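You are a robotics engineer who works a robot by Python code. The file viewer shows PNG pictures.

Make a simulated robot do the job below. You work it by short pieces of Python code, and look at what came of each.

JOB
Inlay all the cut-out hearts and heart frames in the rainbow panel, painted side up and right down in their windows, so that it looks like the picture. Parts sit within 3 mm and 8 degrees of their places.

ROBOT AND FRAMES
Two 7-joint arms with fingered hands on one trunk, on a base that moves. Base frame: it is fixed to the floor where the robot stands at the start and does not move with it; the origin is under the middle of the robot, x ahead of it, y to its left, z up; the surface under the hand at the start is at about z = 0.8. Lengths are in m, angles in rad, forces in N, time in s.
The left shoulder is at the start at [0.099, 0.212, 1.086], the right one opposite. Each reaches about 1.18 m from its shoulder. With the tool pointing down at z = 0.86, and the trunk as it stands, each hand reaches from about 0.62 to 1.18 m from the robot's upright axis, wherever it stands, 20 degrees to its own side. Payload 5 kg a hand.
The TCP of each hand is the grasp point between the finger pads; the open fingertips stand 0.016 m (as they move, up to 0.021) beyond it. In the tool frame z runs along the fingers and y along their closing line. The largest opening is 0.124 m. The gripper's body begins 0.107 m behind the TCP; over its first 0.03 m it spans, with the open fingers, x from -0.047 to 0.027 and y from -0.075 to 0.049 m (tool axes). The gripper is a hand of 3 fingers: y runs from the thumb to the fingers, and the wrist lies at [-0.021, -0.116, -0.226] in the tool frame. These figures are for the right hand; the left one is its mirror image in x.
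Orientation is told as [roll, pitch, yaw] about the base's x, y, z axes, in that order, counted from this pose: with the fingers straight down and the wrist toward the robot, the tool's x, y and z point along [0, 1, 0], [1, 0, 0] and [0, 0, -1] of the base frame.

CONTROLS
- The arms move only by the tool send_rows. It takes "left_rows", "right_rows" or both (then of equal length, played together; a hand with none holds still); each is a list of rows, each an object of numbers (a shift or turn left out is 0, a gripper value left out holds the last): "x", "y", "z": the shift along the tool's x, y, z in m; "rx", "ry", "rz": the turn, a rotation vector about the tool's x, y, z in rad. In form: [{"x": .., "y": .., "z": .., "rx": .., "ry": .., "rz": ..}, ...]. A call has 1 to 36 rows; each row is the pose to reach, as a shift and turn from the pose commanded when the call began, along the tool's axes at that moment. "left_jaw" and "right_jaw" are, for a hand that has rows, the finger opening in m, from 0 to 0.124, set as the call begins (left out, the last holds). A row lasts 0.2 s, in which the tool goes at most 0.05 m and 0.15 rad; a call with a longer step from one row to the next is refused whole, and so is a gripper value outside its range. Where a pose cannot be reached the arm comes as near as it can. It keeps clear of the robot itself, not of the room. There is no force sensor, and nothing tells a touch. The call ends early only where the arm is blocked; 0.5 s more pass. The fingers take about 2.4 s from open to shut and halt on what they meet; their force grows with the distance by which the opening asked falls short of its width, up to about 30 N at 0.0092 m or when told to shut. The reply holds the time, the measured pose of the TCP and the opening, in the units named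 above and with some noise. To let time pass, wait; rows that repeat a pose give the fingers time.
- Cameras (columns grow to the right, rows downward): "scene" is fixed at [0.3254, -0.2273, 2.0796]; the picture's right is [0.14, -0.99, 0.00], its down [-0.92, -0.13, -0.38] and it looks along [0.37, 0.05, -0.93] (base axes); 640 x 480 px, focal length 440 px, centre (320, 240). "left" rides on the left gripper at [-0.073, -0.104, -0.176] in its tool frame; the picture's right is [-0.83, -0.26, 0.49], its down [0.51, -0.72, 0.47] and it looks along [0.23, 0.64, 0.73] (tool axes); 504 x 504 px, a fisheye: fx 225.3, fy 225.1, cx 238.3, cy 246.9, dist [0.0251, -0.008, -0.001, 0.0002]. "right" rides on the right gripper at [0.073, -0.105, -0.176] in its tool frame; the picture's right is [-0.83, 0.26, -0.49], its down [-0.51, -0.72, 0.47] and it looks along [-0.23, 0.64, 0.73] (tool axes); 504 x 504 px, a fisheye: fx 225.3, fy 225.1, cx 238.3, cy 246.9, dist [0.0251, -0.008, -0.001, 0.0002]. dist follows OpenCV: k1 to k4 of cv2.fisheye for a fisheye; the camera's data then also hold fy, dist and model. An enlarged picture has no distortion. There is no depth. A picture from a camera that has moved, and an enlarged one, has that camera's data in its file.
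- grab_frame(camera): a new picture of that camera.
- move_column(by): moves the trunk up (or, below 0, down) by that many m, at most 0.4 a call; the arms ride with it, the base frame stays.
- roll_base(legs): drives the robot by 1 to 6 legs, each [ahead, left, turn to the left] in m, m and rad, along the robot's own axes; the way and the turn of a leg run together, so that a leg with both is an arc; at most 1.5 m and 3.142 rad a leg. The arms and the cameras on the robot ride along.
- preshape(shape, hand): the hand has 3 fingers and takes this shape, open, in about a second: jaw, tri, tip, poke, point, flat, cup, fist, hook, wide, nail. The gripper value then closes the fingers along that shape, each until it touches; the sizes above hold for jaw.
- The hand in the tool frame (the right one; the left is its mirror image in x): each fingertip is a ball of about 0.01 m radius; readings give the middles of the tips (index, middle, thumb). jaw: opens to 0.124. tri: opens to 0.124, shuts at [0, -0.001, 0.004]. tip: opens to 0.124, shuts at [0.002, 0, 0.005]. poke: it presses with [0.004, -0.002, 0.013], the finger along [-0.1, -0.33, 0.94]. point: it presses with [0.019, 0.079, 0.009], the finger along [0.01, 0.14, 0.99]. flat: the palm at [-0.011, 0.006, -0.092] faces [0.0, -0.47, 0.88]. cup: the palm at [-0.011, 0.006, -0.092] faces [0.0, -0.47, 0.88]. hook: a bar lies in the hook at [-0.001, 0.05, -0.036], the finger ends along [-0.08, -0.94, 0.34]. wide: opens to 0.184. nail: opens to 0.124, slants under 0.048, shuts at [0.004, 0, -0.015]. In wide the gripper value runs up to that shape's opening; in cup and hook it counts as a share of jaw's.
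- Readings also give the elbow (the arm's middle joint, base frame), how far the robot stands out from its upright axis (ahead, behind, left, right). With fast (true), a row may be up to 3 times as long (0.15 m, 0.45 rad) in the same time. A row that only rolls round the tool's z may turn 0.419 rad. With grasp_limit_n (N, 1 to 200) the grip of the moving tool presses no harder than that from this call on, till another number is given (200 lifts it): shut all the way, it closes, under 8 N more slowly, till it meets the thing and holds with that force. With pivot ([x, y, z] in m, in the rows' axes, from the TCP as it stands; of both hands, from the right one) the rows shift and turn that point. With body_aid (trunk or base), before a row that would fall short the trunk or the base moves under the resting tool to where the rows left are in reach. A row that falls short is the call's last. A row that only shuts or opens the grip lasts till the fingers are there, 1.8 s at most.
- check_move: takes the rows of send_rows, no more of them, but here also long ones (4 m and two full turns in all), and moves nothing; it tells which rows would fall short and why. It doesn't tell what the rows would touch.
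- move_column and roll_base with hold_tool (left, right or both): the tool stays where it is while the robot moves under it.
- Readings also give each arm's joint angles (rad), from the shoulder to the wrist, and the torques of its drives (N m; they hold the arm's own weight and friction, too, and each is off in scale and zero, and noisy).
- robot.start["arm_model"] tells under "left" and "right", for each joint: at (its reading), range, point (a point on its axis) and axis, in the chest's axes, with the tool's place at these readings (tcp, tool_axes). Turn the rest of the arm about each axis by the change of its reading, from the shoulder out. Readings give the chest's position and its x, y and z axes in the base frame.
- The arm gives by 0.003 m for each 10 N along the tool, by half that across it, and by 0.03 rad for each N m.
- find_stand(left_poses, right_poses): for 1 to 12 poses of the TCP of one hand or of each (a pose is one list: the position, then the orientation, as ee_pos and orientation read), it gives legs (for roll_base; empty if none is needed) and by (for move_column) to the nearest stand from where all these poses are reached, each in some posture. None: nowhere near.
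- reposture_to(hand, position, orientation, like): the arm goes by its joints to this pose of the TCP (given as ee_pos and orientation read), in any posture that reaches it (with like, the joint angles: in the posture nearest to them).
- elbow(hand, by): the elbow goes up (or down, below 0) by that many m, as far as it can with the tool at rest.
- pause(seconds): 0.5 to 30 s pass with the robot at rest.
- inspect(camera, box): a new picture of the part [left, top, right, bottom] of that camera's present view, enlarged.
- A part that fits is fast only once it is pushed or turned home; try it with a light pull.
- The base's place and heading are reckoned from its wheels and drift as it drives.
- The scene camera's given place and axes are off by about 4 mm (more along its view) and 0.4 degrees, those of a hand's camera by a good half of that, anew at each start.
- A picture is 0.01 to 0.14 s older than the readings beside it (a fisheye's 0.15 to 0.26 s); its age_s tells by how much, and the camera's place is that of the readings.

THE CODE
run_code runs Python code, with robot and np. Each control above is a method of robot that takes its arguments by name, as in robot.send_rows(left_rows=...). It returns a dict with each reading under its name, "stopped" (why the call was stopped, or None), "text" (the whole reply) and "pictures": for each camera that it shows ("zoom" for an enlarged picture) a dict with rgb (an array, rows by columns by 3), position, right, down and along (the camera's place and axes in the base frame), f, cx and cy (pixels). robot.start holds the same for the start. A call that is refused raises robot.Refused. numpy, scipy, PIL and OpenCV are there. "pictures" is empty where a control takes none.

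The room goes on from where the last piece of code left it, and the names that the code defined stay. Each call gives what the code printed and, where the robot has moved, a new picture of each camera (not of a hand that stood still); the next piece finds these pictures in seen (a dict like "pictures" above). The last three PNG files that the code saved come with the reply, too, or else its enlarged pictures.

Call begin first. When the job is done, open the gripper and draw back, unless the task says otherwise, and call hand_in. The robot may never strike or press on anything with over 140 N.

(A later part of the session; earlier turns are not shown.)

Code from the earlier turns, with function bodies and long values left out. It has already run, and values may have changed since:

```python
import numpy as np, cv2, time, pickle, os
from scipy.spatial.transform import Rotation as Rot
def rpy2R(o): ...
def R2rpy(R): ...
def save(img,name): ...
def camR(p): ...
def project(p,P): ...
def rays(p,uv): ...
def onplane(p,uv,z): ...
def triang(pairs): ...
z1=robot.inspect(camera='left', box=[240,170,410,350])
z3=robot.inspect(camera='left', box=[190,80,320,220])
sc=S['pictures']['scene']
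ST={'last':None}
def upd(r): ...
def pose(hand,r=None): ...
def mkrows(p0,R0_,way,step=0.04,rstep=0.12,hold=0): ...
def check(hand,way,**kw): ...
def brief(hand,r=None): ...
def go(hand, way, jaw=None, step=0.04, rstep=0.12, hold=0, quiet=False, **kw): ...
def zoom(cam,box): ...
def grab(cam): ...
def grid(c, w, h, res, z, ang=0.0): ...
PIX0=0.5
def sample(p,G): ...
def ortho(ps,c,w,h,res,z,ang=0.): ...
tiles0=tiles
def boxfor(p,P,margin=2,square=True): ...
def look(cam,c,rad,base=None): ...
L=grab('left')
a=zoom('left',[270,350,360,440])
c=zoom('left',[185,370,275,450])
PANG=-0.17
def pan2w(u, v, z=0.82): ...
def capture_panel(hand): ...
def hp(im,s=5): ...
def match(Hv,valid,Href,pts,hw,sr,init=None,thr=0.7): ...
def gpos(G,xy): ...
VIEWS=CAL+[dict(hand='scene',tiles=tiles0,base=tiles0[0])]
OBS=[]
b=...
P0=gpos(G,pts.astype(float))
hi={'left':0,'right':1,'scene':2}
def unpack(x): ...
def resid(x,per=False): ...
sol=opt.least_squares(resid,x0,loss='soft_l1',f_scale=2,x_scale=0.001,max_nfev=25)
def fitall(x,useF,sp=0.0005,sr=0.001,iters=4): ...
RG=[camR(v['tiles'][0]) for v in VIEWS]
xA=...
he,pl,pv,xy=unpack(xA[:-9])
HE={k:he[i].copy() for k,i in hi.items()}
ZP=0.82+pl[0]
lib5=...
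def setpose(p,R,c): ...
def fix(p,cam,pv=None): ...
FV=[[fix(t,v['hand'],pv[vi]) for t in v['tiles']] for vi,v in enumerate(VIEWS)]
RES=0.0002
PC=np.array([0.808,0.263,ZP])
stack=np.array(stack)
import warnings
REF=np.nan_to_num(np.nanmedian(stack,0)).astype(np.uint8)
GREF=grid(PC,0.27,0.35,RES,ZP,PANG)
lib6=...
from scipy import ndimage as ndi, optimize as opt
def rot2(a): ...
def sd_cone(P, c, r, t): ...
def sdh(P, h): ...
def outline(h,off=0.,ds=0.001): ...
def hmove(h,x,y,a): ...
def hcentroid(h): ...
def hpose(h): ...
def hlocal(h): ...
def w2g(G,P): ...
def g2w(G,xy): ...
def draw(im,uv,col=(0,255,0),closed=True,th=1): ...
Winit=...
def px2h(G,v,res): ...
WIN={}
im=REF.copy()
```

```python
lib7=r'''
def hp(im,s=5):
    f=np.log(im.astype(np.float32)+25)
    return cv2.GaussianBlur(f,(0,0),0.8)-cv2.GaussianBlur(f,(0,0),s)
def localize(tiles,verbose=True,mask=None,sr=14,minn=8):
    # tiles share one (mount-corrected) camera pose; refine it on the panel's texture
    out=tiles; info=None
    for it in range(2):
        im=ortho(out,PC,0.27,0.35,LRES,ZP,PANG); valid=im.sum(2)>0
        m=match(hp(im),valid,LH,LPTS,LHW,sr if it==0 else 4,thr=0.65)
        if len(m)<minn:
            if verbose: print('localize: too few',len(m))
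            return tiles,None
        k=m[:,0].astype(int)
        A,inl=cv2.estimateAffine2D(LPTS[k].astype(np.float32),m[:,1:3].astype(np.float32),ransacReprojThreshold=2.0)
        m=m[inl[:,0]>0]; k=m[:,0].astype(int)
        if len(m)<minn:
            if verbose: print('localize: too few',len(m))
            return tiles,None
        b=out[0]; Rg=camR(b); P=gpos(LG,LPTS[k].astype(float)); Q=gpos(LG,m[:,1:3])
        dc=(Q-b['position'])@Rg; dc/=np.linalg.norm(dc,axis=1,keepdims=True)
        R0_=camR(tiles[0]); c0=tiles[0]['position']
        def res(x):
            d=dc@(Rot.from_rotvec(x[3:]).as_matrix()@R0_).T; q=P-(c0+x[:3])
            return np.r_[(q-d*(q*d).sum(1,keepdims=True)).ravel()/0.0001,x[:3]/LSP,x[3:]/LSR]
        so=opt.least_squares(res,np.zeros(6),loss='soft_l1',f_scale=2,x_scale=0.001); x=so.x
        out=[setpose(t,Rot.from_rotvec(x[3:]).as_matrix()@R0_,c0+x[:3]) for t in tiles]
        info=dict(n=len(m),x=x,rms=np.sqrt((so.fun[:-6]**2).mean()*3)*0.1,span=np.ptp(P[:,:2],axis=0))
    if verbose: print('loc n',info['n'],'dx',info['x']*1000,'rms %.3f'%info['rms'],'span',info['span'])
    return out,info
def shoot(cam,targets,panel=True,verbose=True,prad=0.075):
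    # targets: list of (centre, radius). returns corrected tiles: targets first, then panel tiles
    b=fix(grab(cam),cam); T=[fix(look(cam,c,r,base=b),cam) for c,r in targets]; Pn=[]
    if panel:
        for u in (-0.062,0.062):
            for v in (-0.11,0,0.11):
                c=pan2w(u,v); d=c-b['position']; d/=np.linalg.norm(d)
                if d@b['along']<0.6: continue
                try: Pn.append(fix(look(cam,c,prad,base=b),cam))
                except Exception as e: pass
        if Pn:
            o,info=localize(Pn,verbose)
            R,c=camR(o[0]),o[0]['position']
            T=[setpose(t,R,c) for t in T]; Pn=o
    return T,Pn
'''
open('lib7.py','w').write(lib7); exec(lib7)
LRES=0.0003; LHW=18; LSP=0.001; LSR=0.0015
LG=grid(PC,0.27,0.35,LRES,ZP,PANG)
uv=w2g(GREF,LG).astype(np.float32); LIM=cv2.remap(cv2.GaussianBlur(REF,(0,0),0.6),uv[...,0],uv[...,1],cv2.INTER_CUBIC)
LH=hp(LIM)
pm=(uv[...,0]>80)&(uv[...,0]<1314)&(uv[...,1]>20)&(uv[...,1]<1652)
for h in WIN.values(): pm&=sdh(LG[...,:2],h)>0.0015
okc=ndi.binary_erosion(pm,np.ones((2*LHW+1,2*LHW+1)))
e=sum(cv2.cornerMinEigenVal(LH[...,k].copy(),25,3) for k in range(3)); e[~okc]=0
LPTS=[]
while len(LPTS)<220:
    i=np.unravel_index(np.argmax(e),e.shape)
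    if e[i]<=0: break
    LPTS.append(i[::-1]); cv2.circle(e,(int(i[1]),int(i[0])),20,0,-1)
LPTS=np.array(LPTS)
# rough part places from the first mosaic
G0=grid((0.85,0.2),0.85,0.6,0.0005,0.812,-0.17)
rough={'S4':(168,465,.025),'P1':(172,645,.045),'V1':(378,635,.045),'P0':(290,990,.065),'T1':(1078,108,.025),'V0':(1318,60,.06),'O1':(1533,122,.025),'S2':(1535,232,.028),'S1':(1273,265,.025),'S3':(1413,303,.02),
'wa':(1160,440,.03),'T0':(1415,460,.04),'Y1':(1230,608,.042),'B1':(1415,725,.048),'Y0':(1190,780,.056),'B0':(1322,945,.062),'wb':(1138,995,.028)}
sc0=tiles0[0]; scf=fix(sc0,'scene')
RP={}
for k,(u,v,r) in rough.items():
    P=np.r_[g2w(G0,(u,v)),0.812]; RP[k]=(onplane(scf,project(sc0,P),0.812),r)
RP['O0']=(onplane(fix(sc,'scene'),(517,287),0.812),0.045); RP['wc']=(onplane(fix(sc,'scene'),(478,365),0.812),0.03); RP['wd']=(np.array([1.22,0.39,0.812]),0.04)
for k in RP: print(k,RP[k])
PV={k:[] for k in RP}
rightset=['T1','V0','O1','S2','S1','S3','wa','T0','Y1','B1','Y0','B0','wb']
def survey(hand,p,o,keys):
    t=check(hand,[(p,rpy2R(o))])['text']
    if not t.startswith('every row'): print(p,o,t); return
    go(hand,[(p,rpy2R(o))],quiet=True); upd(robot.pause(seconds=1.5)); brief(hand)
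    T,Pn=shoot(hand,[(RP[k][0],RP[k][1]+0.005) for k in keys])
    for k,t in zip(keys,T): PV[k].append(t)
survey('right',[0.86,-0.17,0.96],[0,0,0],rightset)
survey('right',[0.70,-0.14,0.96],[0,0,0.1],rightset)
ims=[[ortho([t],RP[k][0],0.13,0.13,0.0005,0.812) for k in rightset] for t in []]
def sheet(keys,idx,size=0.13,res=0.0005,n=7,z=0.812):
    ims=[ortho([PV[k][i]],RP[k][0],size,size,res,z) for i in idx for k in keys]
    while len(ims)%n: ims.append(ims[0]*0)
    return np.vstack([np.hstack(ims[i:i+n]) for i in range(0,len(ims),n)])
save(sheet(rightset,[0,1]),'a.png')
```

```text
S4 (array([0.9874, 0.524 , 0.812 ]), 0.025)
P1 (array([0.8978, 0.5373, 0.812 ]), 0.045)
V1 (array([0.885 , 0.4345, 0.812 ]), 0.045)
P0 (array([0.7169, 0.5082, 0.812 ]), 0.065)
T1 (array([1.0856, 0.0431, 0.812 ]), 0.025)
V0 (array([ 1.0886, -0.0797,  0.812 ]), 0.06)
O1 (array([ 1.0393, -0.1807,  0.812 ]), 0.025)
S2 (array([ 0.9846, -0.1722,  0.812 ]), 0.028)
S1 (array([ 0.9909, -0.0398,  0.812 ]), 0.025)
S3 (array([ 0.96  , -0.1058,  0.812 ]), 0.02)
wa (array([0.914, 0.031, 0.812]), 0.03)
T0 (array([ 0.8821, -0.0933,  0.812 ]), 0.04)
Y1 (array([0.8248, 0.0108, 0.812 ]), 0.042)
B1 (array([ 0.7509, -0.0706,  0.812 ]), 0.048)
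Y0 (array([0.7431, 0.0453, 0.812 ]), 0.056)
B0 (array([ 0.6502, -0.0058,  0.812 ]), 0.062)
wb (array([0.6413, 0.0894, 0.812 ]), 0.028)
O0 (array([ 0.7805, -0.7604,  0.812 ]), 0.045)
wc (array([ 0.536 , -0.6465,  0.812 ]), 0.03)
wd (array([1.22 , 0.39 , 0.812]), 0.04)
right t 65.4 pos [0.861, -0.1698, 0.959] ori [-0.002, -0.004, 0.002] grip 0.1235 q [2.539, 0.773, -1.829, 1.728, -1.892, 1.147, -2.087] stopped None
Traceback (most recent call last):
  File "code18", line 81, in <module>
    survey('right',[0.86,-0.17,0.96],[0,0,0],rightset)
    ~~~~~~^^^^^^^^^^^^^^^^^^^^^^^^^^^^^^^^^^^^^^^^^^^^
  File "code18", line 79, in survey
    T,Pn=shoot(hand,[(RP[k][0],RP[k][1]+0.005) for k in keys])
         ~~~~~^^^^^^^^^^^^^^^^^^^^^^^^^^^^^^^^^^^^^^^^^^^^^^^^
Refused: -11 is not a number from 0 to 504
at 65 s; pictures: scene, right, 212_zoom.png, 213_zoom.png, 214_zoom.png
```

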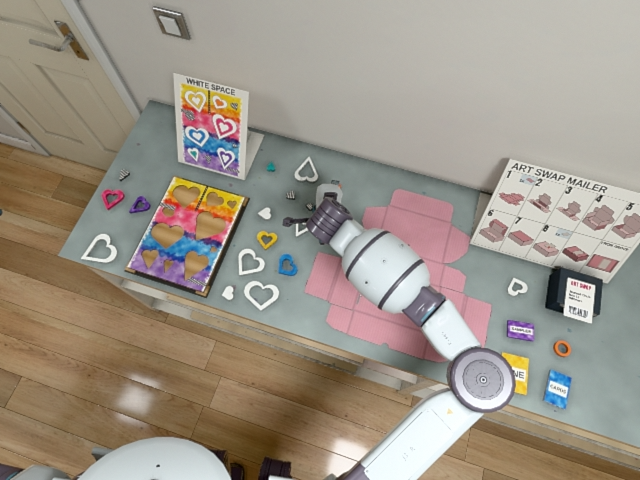

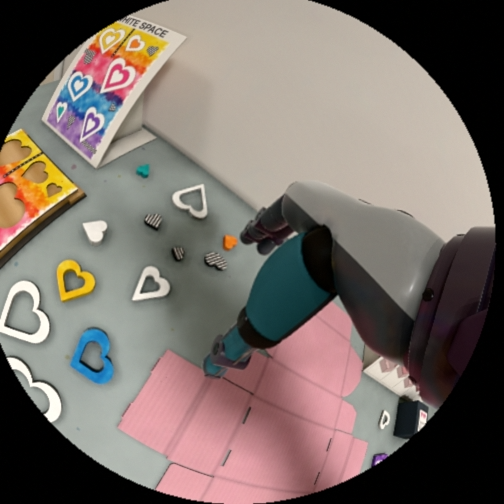

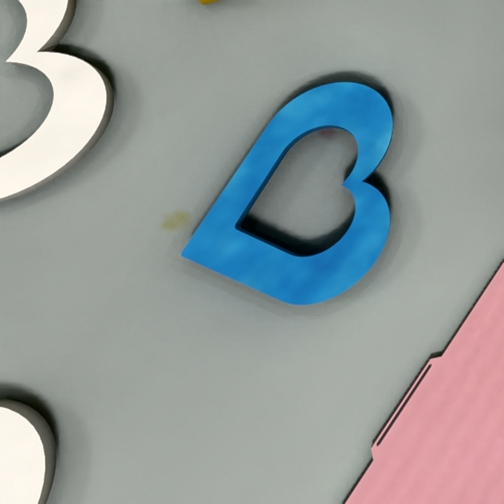

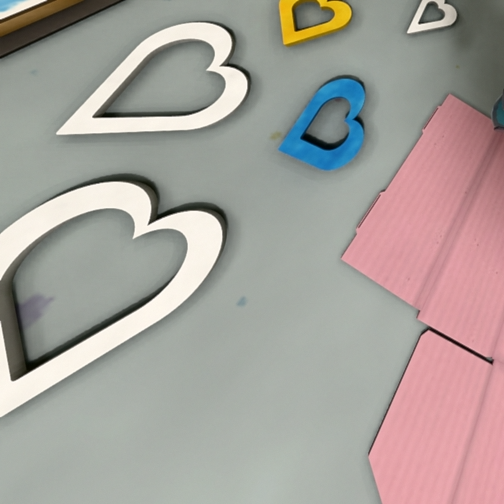

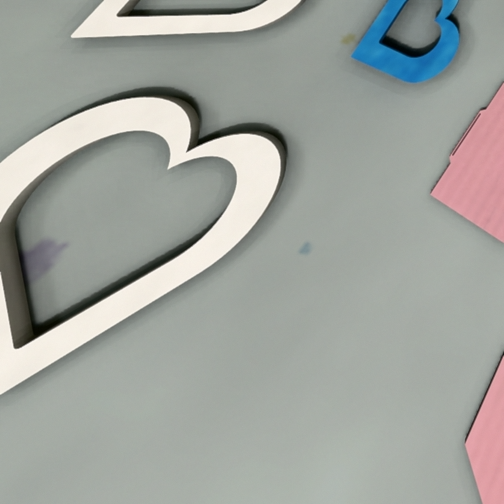

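```python
def undist(p,uv):
    d=rays(p,uv)@camR(p); return d[...,:2]/d[...,2:]
for bx,z in (([270,350,360,440],a),([330,225,420,315],b if isinstance(b,dict) and b.get('f')==793.9 else None),([185,370,275,450],c if isinstance(c,dict) else None),([240,170,410,350],z1['pictures']['zoom']),([190,80,320,220],z3['pictures']['zoom'])):
    if z is None or not isinstance(z,dict): continue
    cs=np.array([[bx[0],bx[1]],[bx[2],bx[1]],[bx[2],bx[3]],[bx[0],bx[3]]],float)
    n=undist(L,cs); print(n.min(0),n.max(0),'| got',(np.array([0,0])-[z['cx'],z['cy']])/z['f'],(np.array([504,504])-[z['cx'],z['cy']])/z['f'])
```

```text
[0.1516 0.4936] [0.8253 1.3107] | got [0.0804 0.4942] [0.8977 1.3115]
[-0.3324  0.6096] [0.2255 1.2677] | got [-0.3847  0.6046] [0.2784 1.2678]
[ 0.0078 -0.4422] [1.0299 0.619 ] | got [-0.0118 -0.4421] [1.0497 0.6194]
[-0.2655 -0.9529] [ 0.466  -0.1218] | got [-0.316  -0.9529] [ 0.5169 -0.12  ]
at 65 s; pictures: none, as the robot has not moved
```

```python
lib8=r'''
def undist(p,uv):
    d=rays(p,uv)@camR(p); return d[...,:2]/d[...,2:]
def zoom(cam,box):
    return robot.inspect(camera=cam,box=[float(round(b,1)) for b in box])['pictures']['zoom']
def lookP(cam,P,base):
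    p=base; P=np.asarray(P).reshape(-1,3)
    if p.get('model')!='fisheye':
        b=boxfor(p,P); return zoom(cam,b)
    Q=(P-p['position'])@camR(p)
    if Q[:,2].min()<=0.01: return None
    n=Q[:,:2]/Q[:,2:]; lo,hi_=n.min(0),n.max(0); cw=(lo+hi_)/2; sw=max((hi_-lo).max(),0.375)
    c=project(p,p['position']+camR(p)@np.r_[cw,1]); s=sw*p['f']/2/(1+cw@cw)
    k=np.linspace(-1,1,5); B=np.array([(i,j) for i in k for j in k if abs(i)==1 or abs(j)==1])
    for it in range(12):
        m=undist(p,c+s*B); l,h=m.min(0),m.max(0)
        s*=(sw/(h-l).max())**0.8
        c=c+project(p,p['position']+camR(p)@np.r_[cw,1])-project(p,p['position']+camR(p)@np.r_[(l+h)/2,1])
    box=np.clip(np.r_[c-s,c+s],0,504)
    if box[2]-box[0]<8 or box[3]-box[1]<8: return None
    return zoom(cam,box)
def look(cam,c,rad,base=None):
    p=base or grab(cam); a=np.linspace(0,2*np.pi,16,endpoint=False)
    return lookP(cam,np.asarray(c)+np.stack([rad*np.cos(a),rad*np.sin(a),0*a],1),p)
def shoot(cam,targets,panel=True,verbose=True,prad=0.075):
    b=fix(grab(cam),cam); T=[look(cam,c,r,base=b) for c,r in targets]; T=[fix(t,cam) if t else None for t in T]; Pn=[]
    if panel:
        for u in (-0.062,0.062):
            for v in (-0.11,0,0.11):
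                c=pan2w(u,v); d=c-b['position']; d/=np.linalg.norm(d)
                if d@b['along']<0.55: continue
                t=look(cam,c,prad,base=b)
                if t: Pn.append(fix(t,cam))
        if Pn:
            o,info=localize(Pn,verbose); ST['loc']=info
            R,c=camR(o[0]),o[0]['position']
            T=[setpose(t,R,c) if t else None for t in T]; Pn=o
    return T,Pn
'''
open('lib8.py','w').write(lib8); exec(lib8)
def survey(hand,p,o,keys):
    t=check(hand,[(p,rpy2R(o))])['text']
    if not t.startswith('every row'): print(p,o,t); return
    go(hand,[(p,rpy2R(o))],quiet=True); upd(robot.pause(seconds=1.5)); brief(hand)
    T,Pn=shoot(hand,[(RP[k][0],RP[k][1]+0.005) for k in keys])
    for k,t in zip(keys,T):
        if t: PV[k].append(t)
def sheet(keys,size=0.13,res=0.0006,n=9,z=0.812):
    ims=[ortho([t],RP[k][0],size,size,res,z) for k in keys for t in PV[k]]
    while len(ims)%n: ims.append(ims[0]*0)
    return np.vstack([np.hstack(ims[i:i+n]) for i in range(0,len(ims),n)])
survey('right',[0.93,-0.13,0.95],[0,0,-0.6],['T1','V0','O1','S2','S1','S3','wa','T0','Y1'])
survey('right',[0.70,-0.14,0.96],[0,0,0.0],['T1','V0','O1','S2','S1','S3','wa','T0','Y1','B1','Y0','B0','wb'])
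survey('right',[0.70,0.0,0.96],[0,0,-0.9],['B1','Y0','B0','wb','Y1'])
save(sheet(rightset),'a.png')
```

```text
right t 69.0 pos [0.9303, -0.1287, 0.95] ori [-0.001, -0.003, -0.6] grip 0.1235 q [2.517, 0.482, -1.871, 1.436, -1.929, 1.44, -1.564] stopped None
right t 72.2 pos [0.6996, -0.1391, 0.9602] ori [0.001, -0.004, -0.001] grip 0.1235 q [2.644, 0.89, -1.852, 2.162, -1.937, 1.286, -1.796] stopped None
loc n 153 dx [ 0.5598  0.4001 -0.2456  2.185   0.9322  1.7766] rms 0.046 span [0.3206 0.2446]
right t 75.8 pos [0.6963, 0.0011, 0.9609] ori [-0.001, -0.004, -0.893] grip 0.1235 q [2.618, 0.365, -1.819, 1.901, -1.689, 1.827, -0.808] stopped None
loc n 129 dx [0.6551 0.7779 0.1106 1.2727 0.3833 0.5178] rms 0.046 span [0.3262 0.1586]
at 76 s; pictures: scene, right, a.png
```

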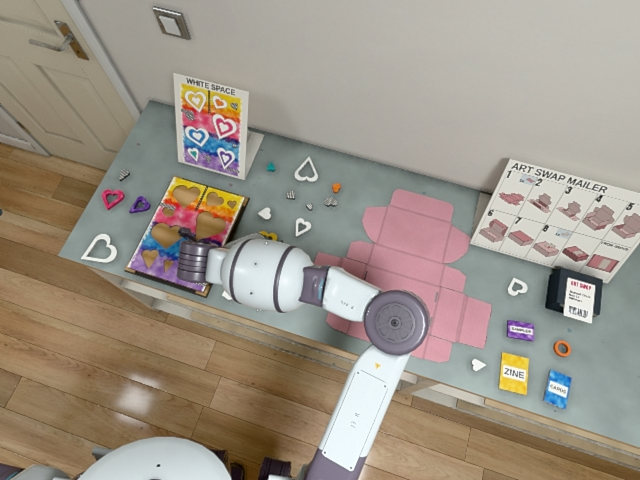

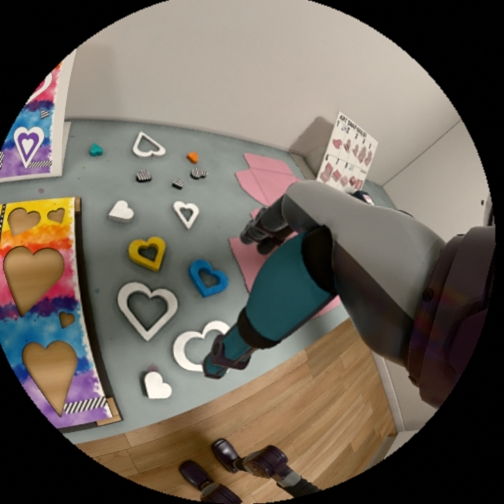

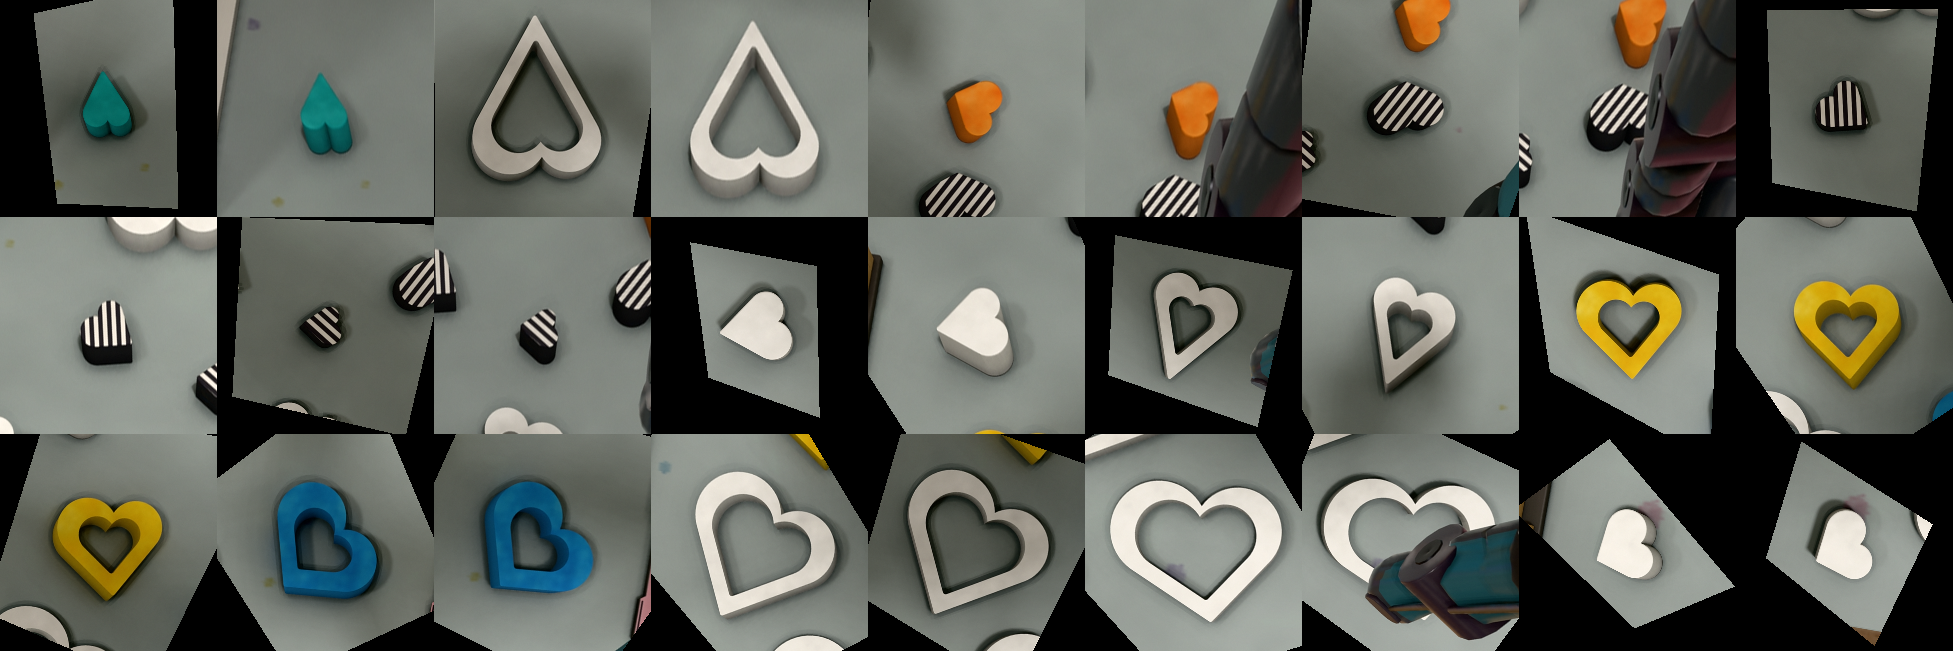

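```python
survey('right',[0.66,-0.50,1.02],[0,0,-0.3],['O0','wc'])
survey('right',[0.60,-0.70,1.0],[0,0,-0.6],['O0','wc'])
leftset=['S4','P1','V1','P0','wd']
survey('left',[0.80,0.60,0.96],[0,0,0.0],leftset)
survey('left',[0.98,0.60,0.97],[0,0,0.3],leftset)
scb=fix(grab('scene'),'scene')
keys=list(RP)
T,Pn=shoot('scene',[(RP[k][0],RP[k][1]+0.005) for k in keys])
SCV=dict(zip(keys,T))
save(sheet(leftset+['O0','wc'],n=7),'a.png')
```

```text
right t 80.5 pos [0.6597, -0.4999, 1.0202] ori [0.001, -0.006, -0.301] grip 0.1238 q [2.627, 1.487, -1.646, 2.039, -1.871, 1.428, -2.3] stopped None
right t 83.8 pos [0.5996, -0.6977, 1.0006] ori [0.0, -0.002, -0.598] grip 0.1238 q [2.517, 1.696, -1.543, 1.869, -1.953, 1.428, -2.405] stopped None
left t 87.3 pos [0.7988, 0.597, 0.9601] ori [-0.001, 0.004, -0.003] grip 0.1238 q [2.393, 1.321, -1.597, 1.508, 1.484, -1.101, 0.206] stopped None
loc n 139 dx [-0.6176 -0.8302 -0.8043 -1.3613  1.0431 -1.2158] rms 0.104 span [0.2581 0.2768]
left t 90.9 pos [0.9816, 0.5994, 0.969] ori [-0.003, 0.005, 0.296] grip 0.1238 q [2.344, 0.881, -1.581, 0.895, 1.377, -1.096, 0.346] stopped None
loc n 210 dx [-2.1031 -0.6863 -1.8848  0.9091 -1.8683 -0.3698] rms 0.069 span [0.345  0.2695]
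at 91 s; pictures: scene, right, left, a.png
```

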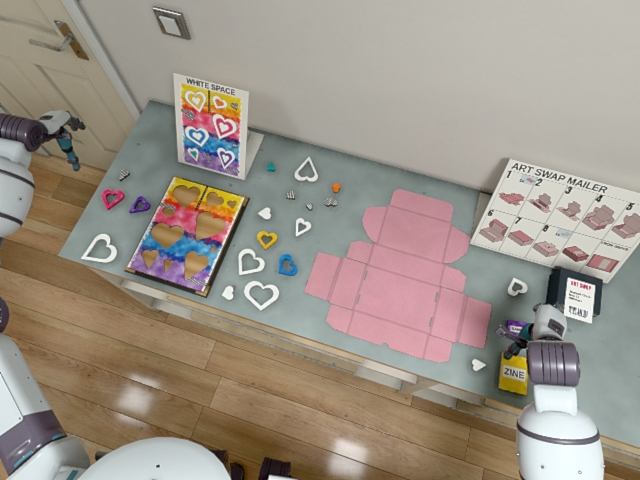

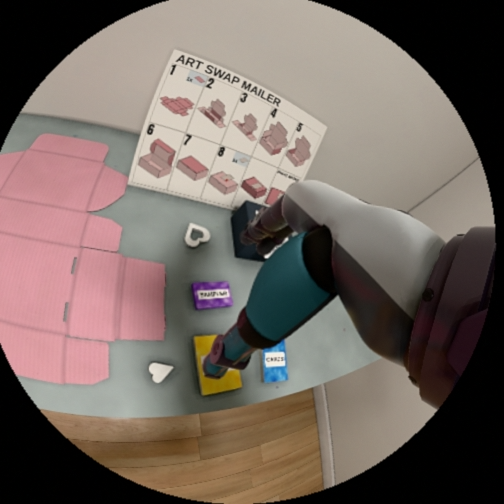

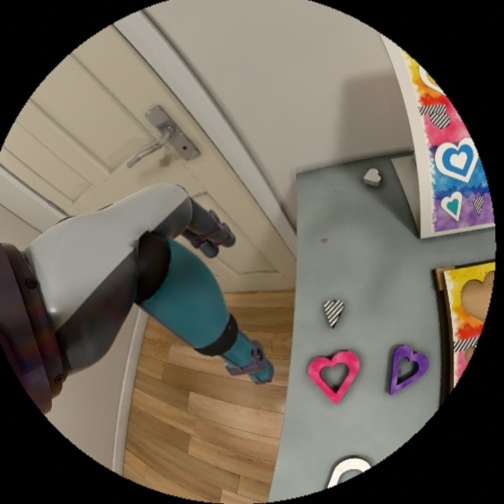

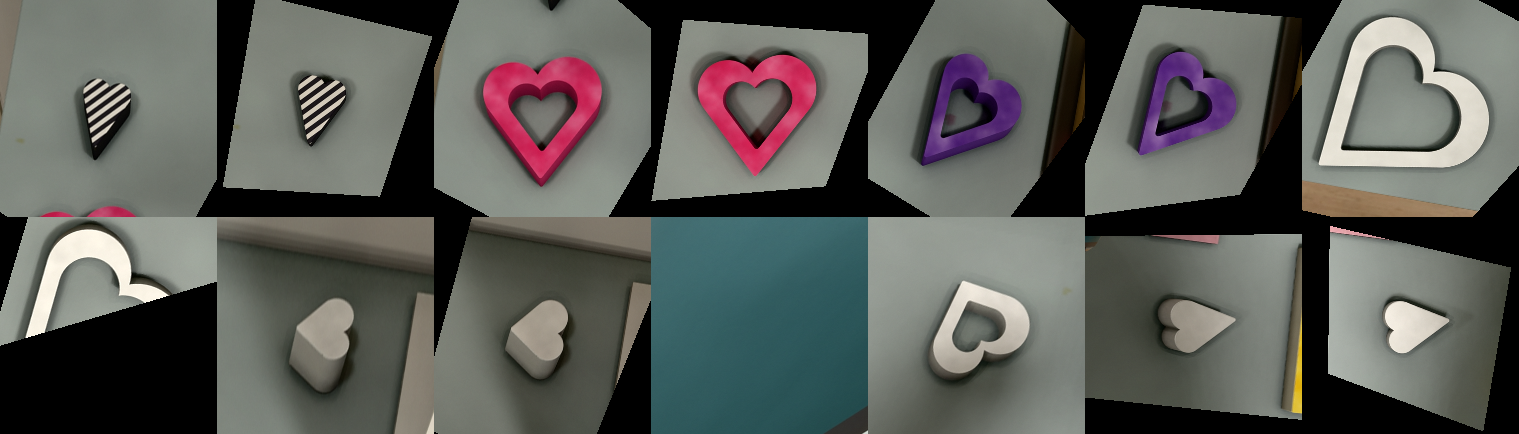

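```python
lib9=r'''
def hinset(h,d):
    # outline moved in by d (sharp tip)
    c1,r1,c2,r2,t=h[0:2],h[2],h[3:5],h[5],h[6:8]
    P,N=outline(h,0,0.002); n1,n2=N[0],N[-1]
    dt=np.linalg.solve(np.array([n1,n2]),[-d,-d])
    return np.r_[c1,r1-d,c2,r2-d,t+dt]
def gradimg(im,s=1.0):
    f=np.sqrt(im.astype(np.float32)+10)*12; f=cv2.GaussianBlur(f,(0,0),s)
    return cv2.Sobel(f,cv2.CV_32F,1,0,ksize=3)/8,cv2.Sobel(f,cv2.CV_32F,0,1,ksize=3)/8
def coarse(tile,c,z,shapes,angs,rad,res=0.0005,size=0.14):
    G=grid(c,size,size,res,z); im=ortho([tile],c,size,size,res,z); gx,gy=gradimg(im,1.2)
    bad=ndi.binary_dilation(im.sum(2)==0,iterations=5); gx[bad]=0; gy[bad]=0
    n=int(rad/res); sh=np.stack(np.meshgrid(np.arange(-n,n+1),np.arange(-n,n+1)),-1).reshape(-1,2); best=[]
    for si,hs in enumerate(shapes):
        PN=[outline(h,0,0.002) for h in hs]; P0_=np.vstack([p for p,_ in PN]); N0=np.vstack([n_ for _,n_ in PN])
        for a in angs:
            P=P0_@rot2(a).T+np.asarray(c)[:2]; N=N0@rot2(a).T
            uv=np.round(w2g(G,P)).astype(int); nn=np.stack([-N[:,1],-N[:,0]],1)
            U=np.clip(uv[None]+sh[:,None],0,im.shape[0]-1)
            g=gx[U[...,1],U[...,0]]*nn[None,:,0,None]+gy[U[...,1],U[...,0]]*nn[None,:,1,None]
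            s=np.minimum(np.linalg.norm(g,axis=2),8).mean(1); j=np.argmax(s)
            best.append((s[j],si,c[0]-sh[j,1]*res,c[1]-sh[j,0]*res,a))
    best.sort(reverse=True); return best
'''
open('lib9.py','w').write(lib9); exec(lib9)
WL={k:hlocal(h) for k,h in WIN.items()}
hd={'S4':-0.2,'P1':0.0,'V1':-0.7,'P0':-0.75,'T1':3.1,'V0':3.1,'O1':-1.5,'S2':2.7,'S1':0.9,'S3':-2.2,'wa':-1.5,'T0':-0.35,'Y1':0.05,'B1':-0.9,'Y0':-0.5,'B0':0.15,'wb':-1.15,'O0':2.75,'wc':1.7,'wd':-1.7}
bestview={'S4':1,'P1':1,'V1':1,'P0':0,'T1':0,'V0':0,'O1':0,'S2':0,'S1':0,'S3':0,'wa':0,'T0':0,'Y1':0,'B1':1,'Y0':0,'B0':0,'wb':1,'O0':1,'wc':1,'wd':1}
INIT={}; ims=[]
for k in RP:
    fams=['Y','P','B','V'] if k[0]=='w' else [k if k[0]=='S' else k[0]]
    if k[0]=='S' or k[1]=='0': scs=[1.0]
    elif k[0]=='w': scs=np.arange(0.32,0.5,0.02)
    elif k in('O1','T1'): scs=np.arange(0.48,0.7,0.02)
    else: scs=np.arange(0.64,0.8,0.015)
    lab=[(f,s) for f in fams for s in scs]
    shapes=[[hinset(WL[f],0.0015)*s] for f,s in lab]
    b=coarse(PV[k][bestview[k]],RP[k][0],0.813,shapes,hd[k]+np.arange(-0.36,0.37,0.04),0.012 if k[1]=='0' else 0.008)[0]
    INIT[k]=(lab[b[1]],shapes[b[1]][0],np.array(b[2:])); print(k,lab[b[1]],np.round(b,4))
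    G=grid(RP[k][0],0.13,0.13,0.0005,0.813); im=ortho([PV[k][bestview[k]]],RP[k][0],0.13,0.13,0.0005,0.813)
    draw(im,w2g(G,outline(hmove(shapes[b[1]][0],*b[2:]))[0])); ims.append(im)
ims.append(ims[0]*0)
save(np.vstack([np.hstack(ims[i:i+7]) for i in range(0,21,7)]),'a.png')
```

```text
S4 ('S4', 1.0) [ 7.7532  0.      0.9879  0.526  -0.28  ]
P1 ('P', np.float64(0.7000000000000001)) [ 7.8493  4.      0.9008  0.5383 -0.    ]
V1 ('V', np.float64(0.7150000000000001)) [ 7.7413  5.      0.888   0.4395 -0.7   ]
P0 ('P', 1.0) [ 7.9068  0.      0.7194  0.5127 -0.91  ]
T1 ('T', np.float64(0.6400000000000001)) [7.6973 8.     1.0831 0.0441 3.26  ]
V0 ('V', 1.0) [ 7.8551  0.      1.0846 -0.0757  3.18  ]
O1 ('O', np.float64(0.6000000000000001)) [ 6.1334  6.      1.0393 -0.1817 -1.86  ]
S2 ('S2', 1.0) [ 6.8727  0.      0.9856 -0.1657  2.66  ]
S1 ('S1', 1.0) [ 7.6299  0.      0.9904 -0.0348  0.86  ]
S3 ('S3', 1.0) [ 7.6195  0.      0.955  -0.1013 -1.88  ]
wa ('P', np.float64(0.4000000000000001)) [ 7.8414 13.      0.9125  0.0295 -1.42  ]
T0 ('T', 1.0) [ 7.668   0.      0.8856 -0.0913 -0.35  ]
Y1 ('Y', np.float64(0.7300000000000001)) [7.9311 6.     0.8283 0.0098 0.01  ]
B1 ('B', np.float64(0.7150000000000001)) [ 7.5128  5.      0.7509 -0.0671 -0.74  ]
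Y0 ('Y', 1.0) [ 7.8177  0.      0.7426  0.0458 -0.5   ]
B0 ('B', 1.0) [ 7.8494  0.      0.6507 -0.0073  0.15  ]
wb ('B', np.float64(0.4200000000000001)) [ 7.8868 23.      0.6398  0.0889 -1.11  ]
O0 ('O', 1.0) [ 4.824   0.      0.7815 -0.7624  3.11  ]
wc ('V', np.float64(0.4000000000000001)) [ 7.9815 31.      0.536  -0.646   1.74  ]
wd ('Y', np.float64(0.4200000000000001)) [ 7.9909  5.      1.2165  0.3895 -1.62  ]
at 91 s; pictures: a.png
```

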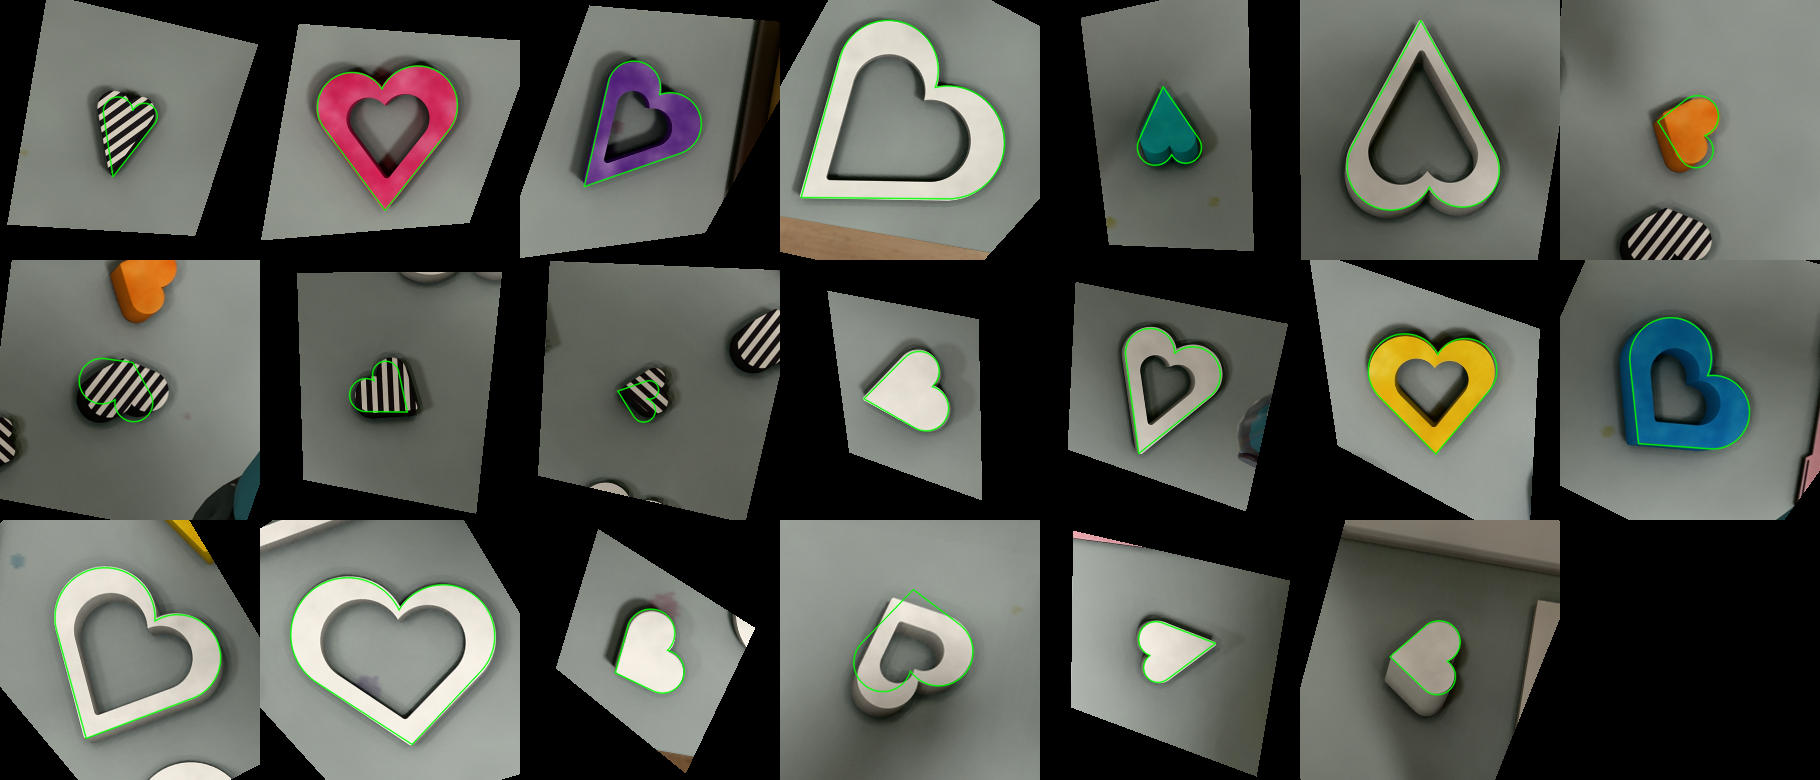

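```python
lib10=r'''
_GC={}
def tgrad(t):
    k=id(t['rgb'])
    if k not in _GC:
        if len(_GC)>60: _GC.clear()
        _GC[k]=(t['rgb'],)+gradimg(t['rgb'],0.9)
    return _GC[k][1:]
def model_edges(t,outer,hole,R,c,T,ds=0.0012,bottom=True):
    # R,c: part frame (z up, origin on the top face). returns uv, image normals, kind(0 outer,1 hole), level(0 top,1 bottom), px per m
    cl=R.T@(t['position']-c); out=[]
    for kind,h in ((0,outer),(1,hole)):
        if h is None: continue
        P,N=outline(h,0,ds)
        keep=np.linalg.norm(P-h[6:8],axis=1)>(0.002 if kind==0 else 0.004)
        keep&=np.abs(sd_cone(P,h[0:2],h[2],h[6:8])-sd_cone(P,h[3:5],h[5],h[6:8]))>0.0007
        P,N=P[keep],N[keep]
        for lev in ((0,1) if bottom else (0,)):
            P3=np.c_[P,np.full(len(P),-T*lev)]; N3=np.c_[N,np.zeros(len(P))]
            if lev==1:
                X=P+(cl[:2]-P)*(T/(cl[2]+T)); X2=(P+X)/2
                v=((sdh(X,h)>0.0015)&(sdh(X2,h)>0.0005)) if kind==0 else ((sdh(X,h)<-0.0015)&(sdh(X2,h)<-0.0005))
                v&=(((cl[:2]-P)*N).sum(1)*(1 if kind==0 else -1))>0
                P3,N3=P3[v],N3[v]
            if not len(P3): continue
            Tn=np.c_[-N3[:,1],N3[:,0],N3[:,2]]
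            uv=project(t,P3@R.T+c); du=project(t,(P3+1e-4*Tn)@R.T+c)-uv; dn=project(t,(P3+1e-4*N3)@R.T+c)-uv
            n=np.stack([-du[:,1],du[:,0]],1); n/=np.linalg.norm(n,axis=1,keepdims=True); s=(dn*n).sum(1); n*=np.sign(s)[:,None]
            out.append(np.c_[uv,n,np.full(len(uv),kind),np.full(len(uv),lev),np.abs(s)/1e-4])
    return np.vstack(out)
def find_edges(t,E,w,thr=1.2):
    gx,gy=tgrad(t); H,W=gx.shape[:2]
    s=np.linspace(-1,1,41); wp=np.maximum(w*np.median(E[:,6]),2.0)
    uv=(E[:,None,:2]+E[:,None,2:4]*(s*wp)[None,:,None]-PIX0).astype(np.float32)
    ins=(uv[...,0].min(1)>1)&(uv[...,0].max(1)<W-2)&(uv[...,1].min(1)>1)&(uv[...,1].max(1)<H-2)
    X=cv2.remap(gx,uv[...,0],uv[...,1],cv2.INTER_CUBIC); Y=cv2.remap(gy,uv[...,0],uv[...,1],cv2.INTER_CUBIC)
    gn=np.linalg.norm(X*E[:,None,2,None]+Y*E[:,None,3,None],axis=2); gt=np.linalg.norm(-X*E[:,None,3,None]+Y*E[:,None,2,None],axis=2)
    pk=np.zeros_like(gn,bool); pk[:,1:-1]=(gn[:,1:-1]>=gn[:,2:])&(gn[:,1:-1]>gn[:,:-2])
    sc=np.where(pk&(gt<0.35*gn+0.3)&(gn>thr),np.minimum(gn,6)**0.7*np.exp(-s**2*1.2),0); j=np.argmax(sc,1); i=np.arange(len(E))
    ok=ins&(sc[i,j]>0)
    if 'mask' in t:
        u=np.clip(E[:,:2].astype(int),0,[W-1,H-1]); ok&=~t['mask'][u[:,1],u[:,0]]
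    j=np.clip(j,1,39); a,b,c=gn[i,j-1],gn[i,j],gn[i,j+1]; d=0.5*(a-c)/np.where(np.abs(a-2*b+c)<1e-9,1,a-2*b+c)
    off=(s[j]+np.clip(d,-1,1)*0.05)*wp
    F=E.copy(); F[:,:2]+=E[:,2:4]*off[:,None]
    return F[ok],ok
def edge_res(t,F,outer,hole,R,c,T,d=None):
    if d is None: d=rays(t,F[:,:2])
    d=d@R; cl=R.T@(t['position']-c); lam=(-T*F[:,5]-cl[2])/d[:,2]; P=cl[:2]+d[:,:2]*lam[:,None]
    r=sdh(P,outer)
    if hole is not None: r=np.where(F[:,4]==1,sdh(P,hole),r)
    return r*F[:,6]
def Rz(a): return Rot.from_rotvec([0,0,a]).as_matrix()
def fit_generic(tiles,x,model,prior,ws=(0.002,0.0012,0.0007,0.0005),bottom=True,sig=0.5):
    # model(x,vi)->(outer,hole,R,c,T)
    for w in ws:
        Fs=[]; tot=0
        for vi,t in enumerate(tiles):
            E=model_edges(t,*model(x,vi),bottom=bottom); F,ok=find_edges(t,E,w); Fs.append(F); tot+=len(E)
        Ds=[rays(t,F[:,:2]) for t,F in zip(tiles,Fs)]
        def res(x): return np.concatenate([edge_res(t,F,*model(x,vi),d=D)/sig for vi,(t,F,D) in enumerate(zip(tiles,Fs,Ds)) if len(F)])
        for it in range(4):
            r=res(x); p=prior(x); n=len(x); I=np.eye(n)*1e-6
            J=np.stack([(res(x+e)-r)/1e-6 for e in I],1); Jp=np.stack([(prior(x+e)-p)/1e-6 for e in I],1)
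            k=max(1.0,1.5*np.median(np.abs(r))); wt=1/np.sqrt(1+(r/k)**2)*np.concatenate([np.where(F[:,5]==1,0.5,1.) for F in Fs if len(F)])
            A=np.vstack([J*wt[:,None],Jp]); x=x-np.linalg.lstsq(A,np.r_[r*wt,p],rcond=None)[0]
    r=res(x)*sig
    return x,dict(n=len(r),tot=tot,med=np.median(np.abs(r)),inl=(np.abs(r)<1).sum()/tot,Fs=Fs,sd=np.sqrt(np.diag(np.linalg.pinv(A.T@A))))
def overlay(t,outer,hole,R,c,T,F=None,size=None):
    im=t['rgb'].copy(); E=model_edges(t,outer,hole,R,c,T)
    for e in E: cv2.circle(im,tuple(np.round((e[:2]-PIX0)*16).astype(int)),14,(0,255,0) if e[5]==0 else (255,0,255),-1,cv2.LINE_AA,4)
    if size:
        lo,hi_=E[:,:2].min(0),E[:,:2].max(0); m=(lo+hi_)/2; s=(hi_-lo).max()*0.62
        M=np.array([[size/2/s,0,size/2-m[0]*size/2/s],[0,size/2/s,size/2-m[1]*size/2/s]]); im=cv2.warpAffine(im,M,(size,size),flags=cv2.INTER_LINEAR)
    return im
def tile(ims,n):
    ims=list(ims)
    while len(ims)%n: ims.append(ims[0]*0)
    return np.vstack([np.hstack(ims[i:i+n]) for i in range(0,len(ims),n)])
'''
open('lib10.py','w').write(lib10); exec(lib10)
for a_,b_ in (('wa','P2'),('wb','B2'),('wc','V2'),('wd','Y2')):
    for D in (RP,PV,SCV,INIT): D[b_]=D.pop(a_)
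PV['O0']=PV['O0'][1:]; PV['P0']=PV['P0'][:1]; PV['B0']=PV['B0'][:1]; PV['O1']=PV['O1'][:1]; PV['S2']=PV['S2'][:1]
SCV['Y2']=None
def setinit(k,s,x,y,a): INIT[k]=((INIT[k][0][0],s),hinset(WL[INIT[k][0][0]],0.0015)*s,np.array([x,y,a]))
b=coarse(PV['O0'][0],RP['O0'][0],0.813,[[hinset(WL['O'],0.0015)]],np.arange(3.3,4,0.04),0.01)[0]; print(b); setinit('O0',1,*b[2:])
PART={}; ims=[]
holescale={'P0':0.70,'V0':0.715,'Y0':0.73,'B0':0.715,'T0':0.55,'O0':0.55,'P1':0.40,'V1':0.40,'Y1':0.42,'B1':0.42}
for k in ['P0','V0','Y0','B0','T0','O0','P1','V1','Y1','B1','P2','B2','V2','Y2']:
    (f,s),h0,p0=INIT[k]; tl=PV[k]+([SCV[k]] if SCV[k] else [])
    hh=hinset(hinset(WL[f],0.0015)*holescale[k],-0.0012) if k in holescale else None
    x0=np.r_[hmove(h0,*p0),hmove(hh,*p0) if hh is not None else np.zeros(8),0.813,0.012,np.zeros(2*len(tl))]
    def model(x,vi): return x[:8],(x[8:16] if hh is not None else None),np.eye(3),np.r_[x[18+2*vi:20+2*vi],x[16]],x[17]
    def prior(x): return np.r_[(x[:16]-x0[:16])/0.003,(x[16:18]-x0[16:18])/0.004,x[18:]/0.00005]
    x,info=fit_generic(tl,x0,model,prior,ws=(0.003,0.002,0.0012,0.0007,0.0005))
    PART[k]=dict(x=x,hole=hh is not None)
    print(k,'top %.4f T %.4f bot %.4f'%(x[16],x[17],x[16]-x[17]),'med %.2f inl %.2f'%(info['med'],info['inl']),'shift',x[18:]*1000)
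    for vi in (0,len(tl)-1): ims.append(overlay(tl[vi],*model(x,vi),size=270))
save(tile(ims,7),'a.png')
```

```text
(np.float64(7.598853853907799), 0, np.float64(0.7785047526301149), np.float64(-0.7619011430279615), np.float64(3.42))
P0 top 0.8079 T 0.0077 bot 0.8002 med 0.20 inl 0.86 shift [-0.086  -0.1874  0.0851  0.1895]
V0 top 0.8084 T 0.0103 bot 0.7981 med 0.09 inl 0.82 shift [ 0.2078 -0.2025 -0.0888  0.0046 -0.1112  0.1967]
Y0 top 0.8100 T 0.0080 bot 0.8020 med 0.31 inl 0.64 shift [-0.0566  0.0567 -0.0594 -0.2683  0.1178  0.2144]
B0 top 0.8083 T 0.0068 bot 0.8015 med 0.07 inl 0.96 shift [ 0.0732 -0.0632 -0.0732  0.0649]
T0 top 0.8090 T 0.0049 bot 0.8041 med 0.15 inl 0.91 shift [ 0.0801 -0.1538 -0.1493 -0.0152  0.0675  0.168 ]
O0 top 0.8131 T 0.0073 bot 0.8058 med 0.37 inl 0.65 shift [-0.1585 -0.5468  0.1589  0.5495]
P1 top 0.8108 T 0.0108 bot 0.8000 med 0.15 inl 0.67 shift [ 0.2384 -0.2243 -0.2103  0.5307 -0.0287 -0.3056]
V1 top 0.8106 T 0.0107 bot 0.7999 med 0.23 inl 0.85 shift [-0.1999 -0.6438  0.0311  0.6885  0.1669 -0.0444]
Y1 top 0.8118 T 0.0106 bot 0.8012 med 0.16 inl 0.99 shift [-0.0986  0.0552 -0.0879 -0.201   0.1483  0.0811  0.0359  0.0653]
B1 top 0.8116 T 0.0107 bot 0.8009 med 0.16 inl 0.86 shift [-0.031  -0.1235  0.1278 -0.0034 -0.0964  0.1264]
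P2 top 0.8144 T 0.0125 bot 0.8018 med 0.14 inl 0.97 shift [-0.0153  0.0015 -0.0399 -0.0659  0.0553  0.0648]
B2 top 0.8143 T 0.0140 bot 0.8002 med 0.11 inl 0.94 shift [-0.0057 -0.0288  0.0383 -0.073  -0.0328  0.1019]
V2 top 0.8163 T 0.0132 bot 0.8031 med 0.29 inl 0.70 shift [ 0.2158 -0.0072 -0.3764 -0.2036  0.1611  0.2108]
Y2 top 0.8147 T 0.0128 bot 0.8019 med 0.11 inl 0.73 shift [ 0.0004 -0.0114 -0.0015  0.0121]
at 91 s; pictures: a.png
```

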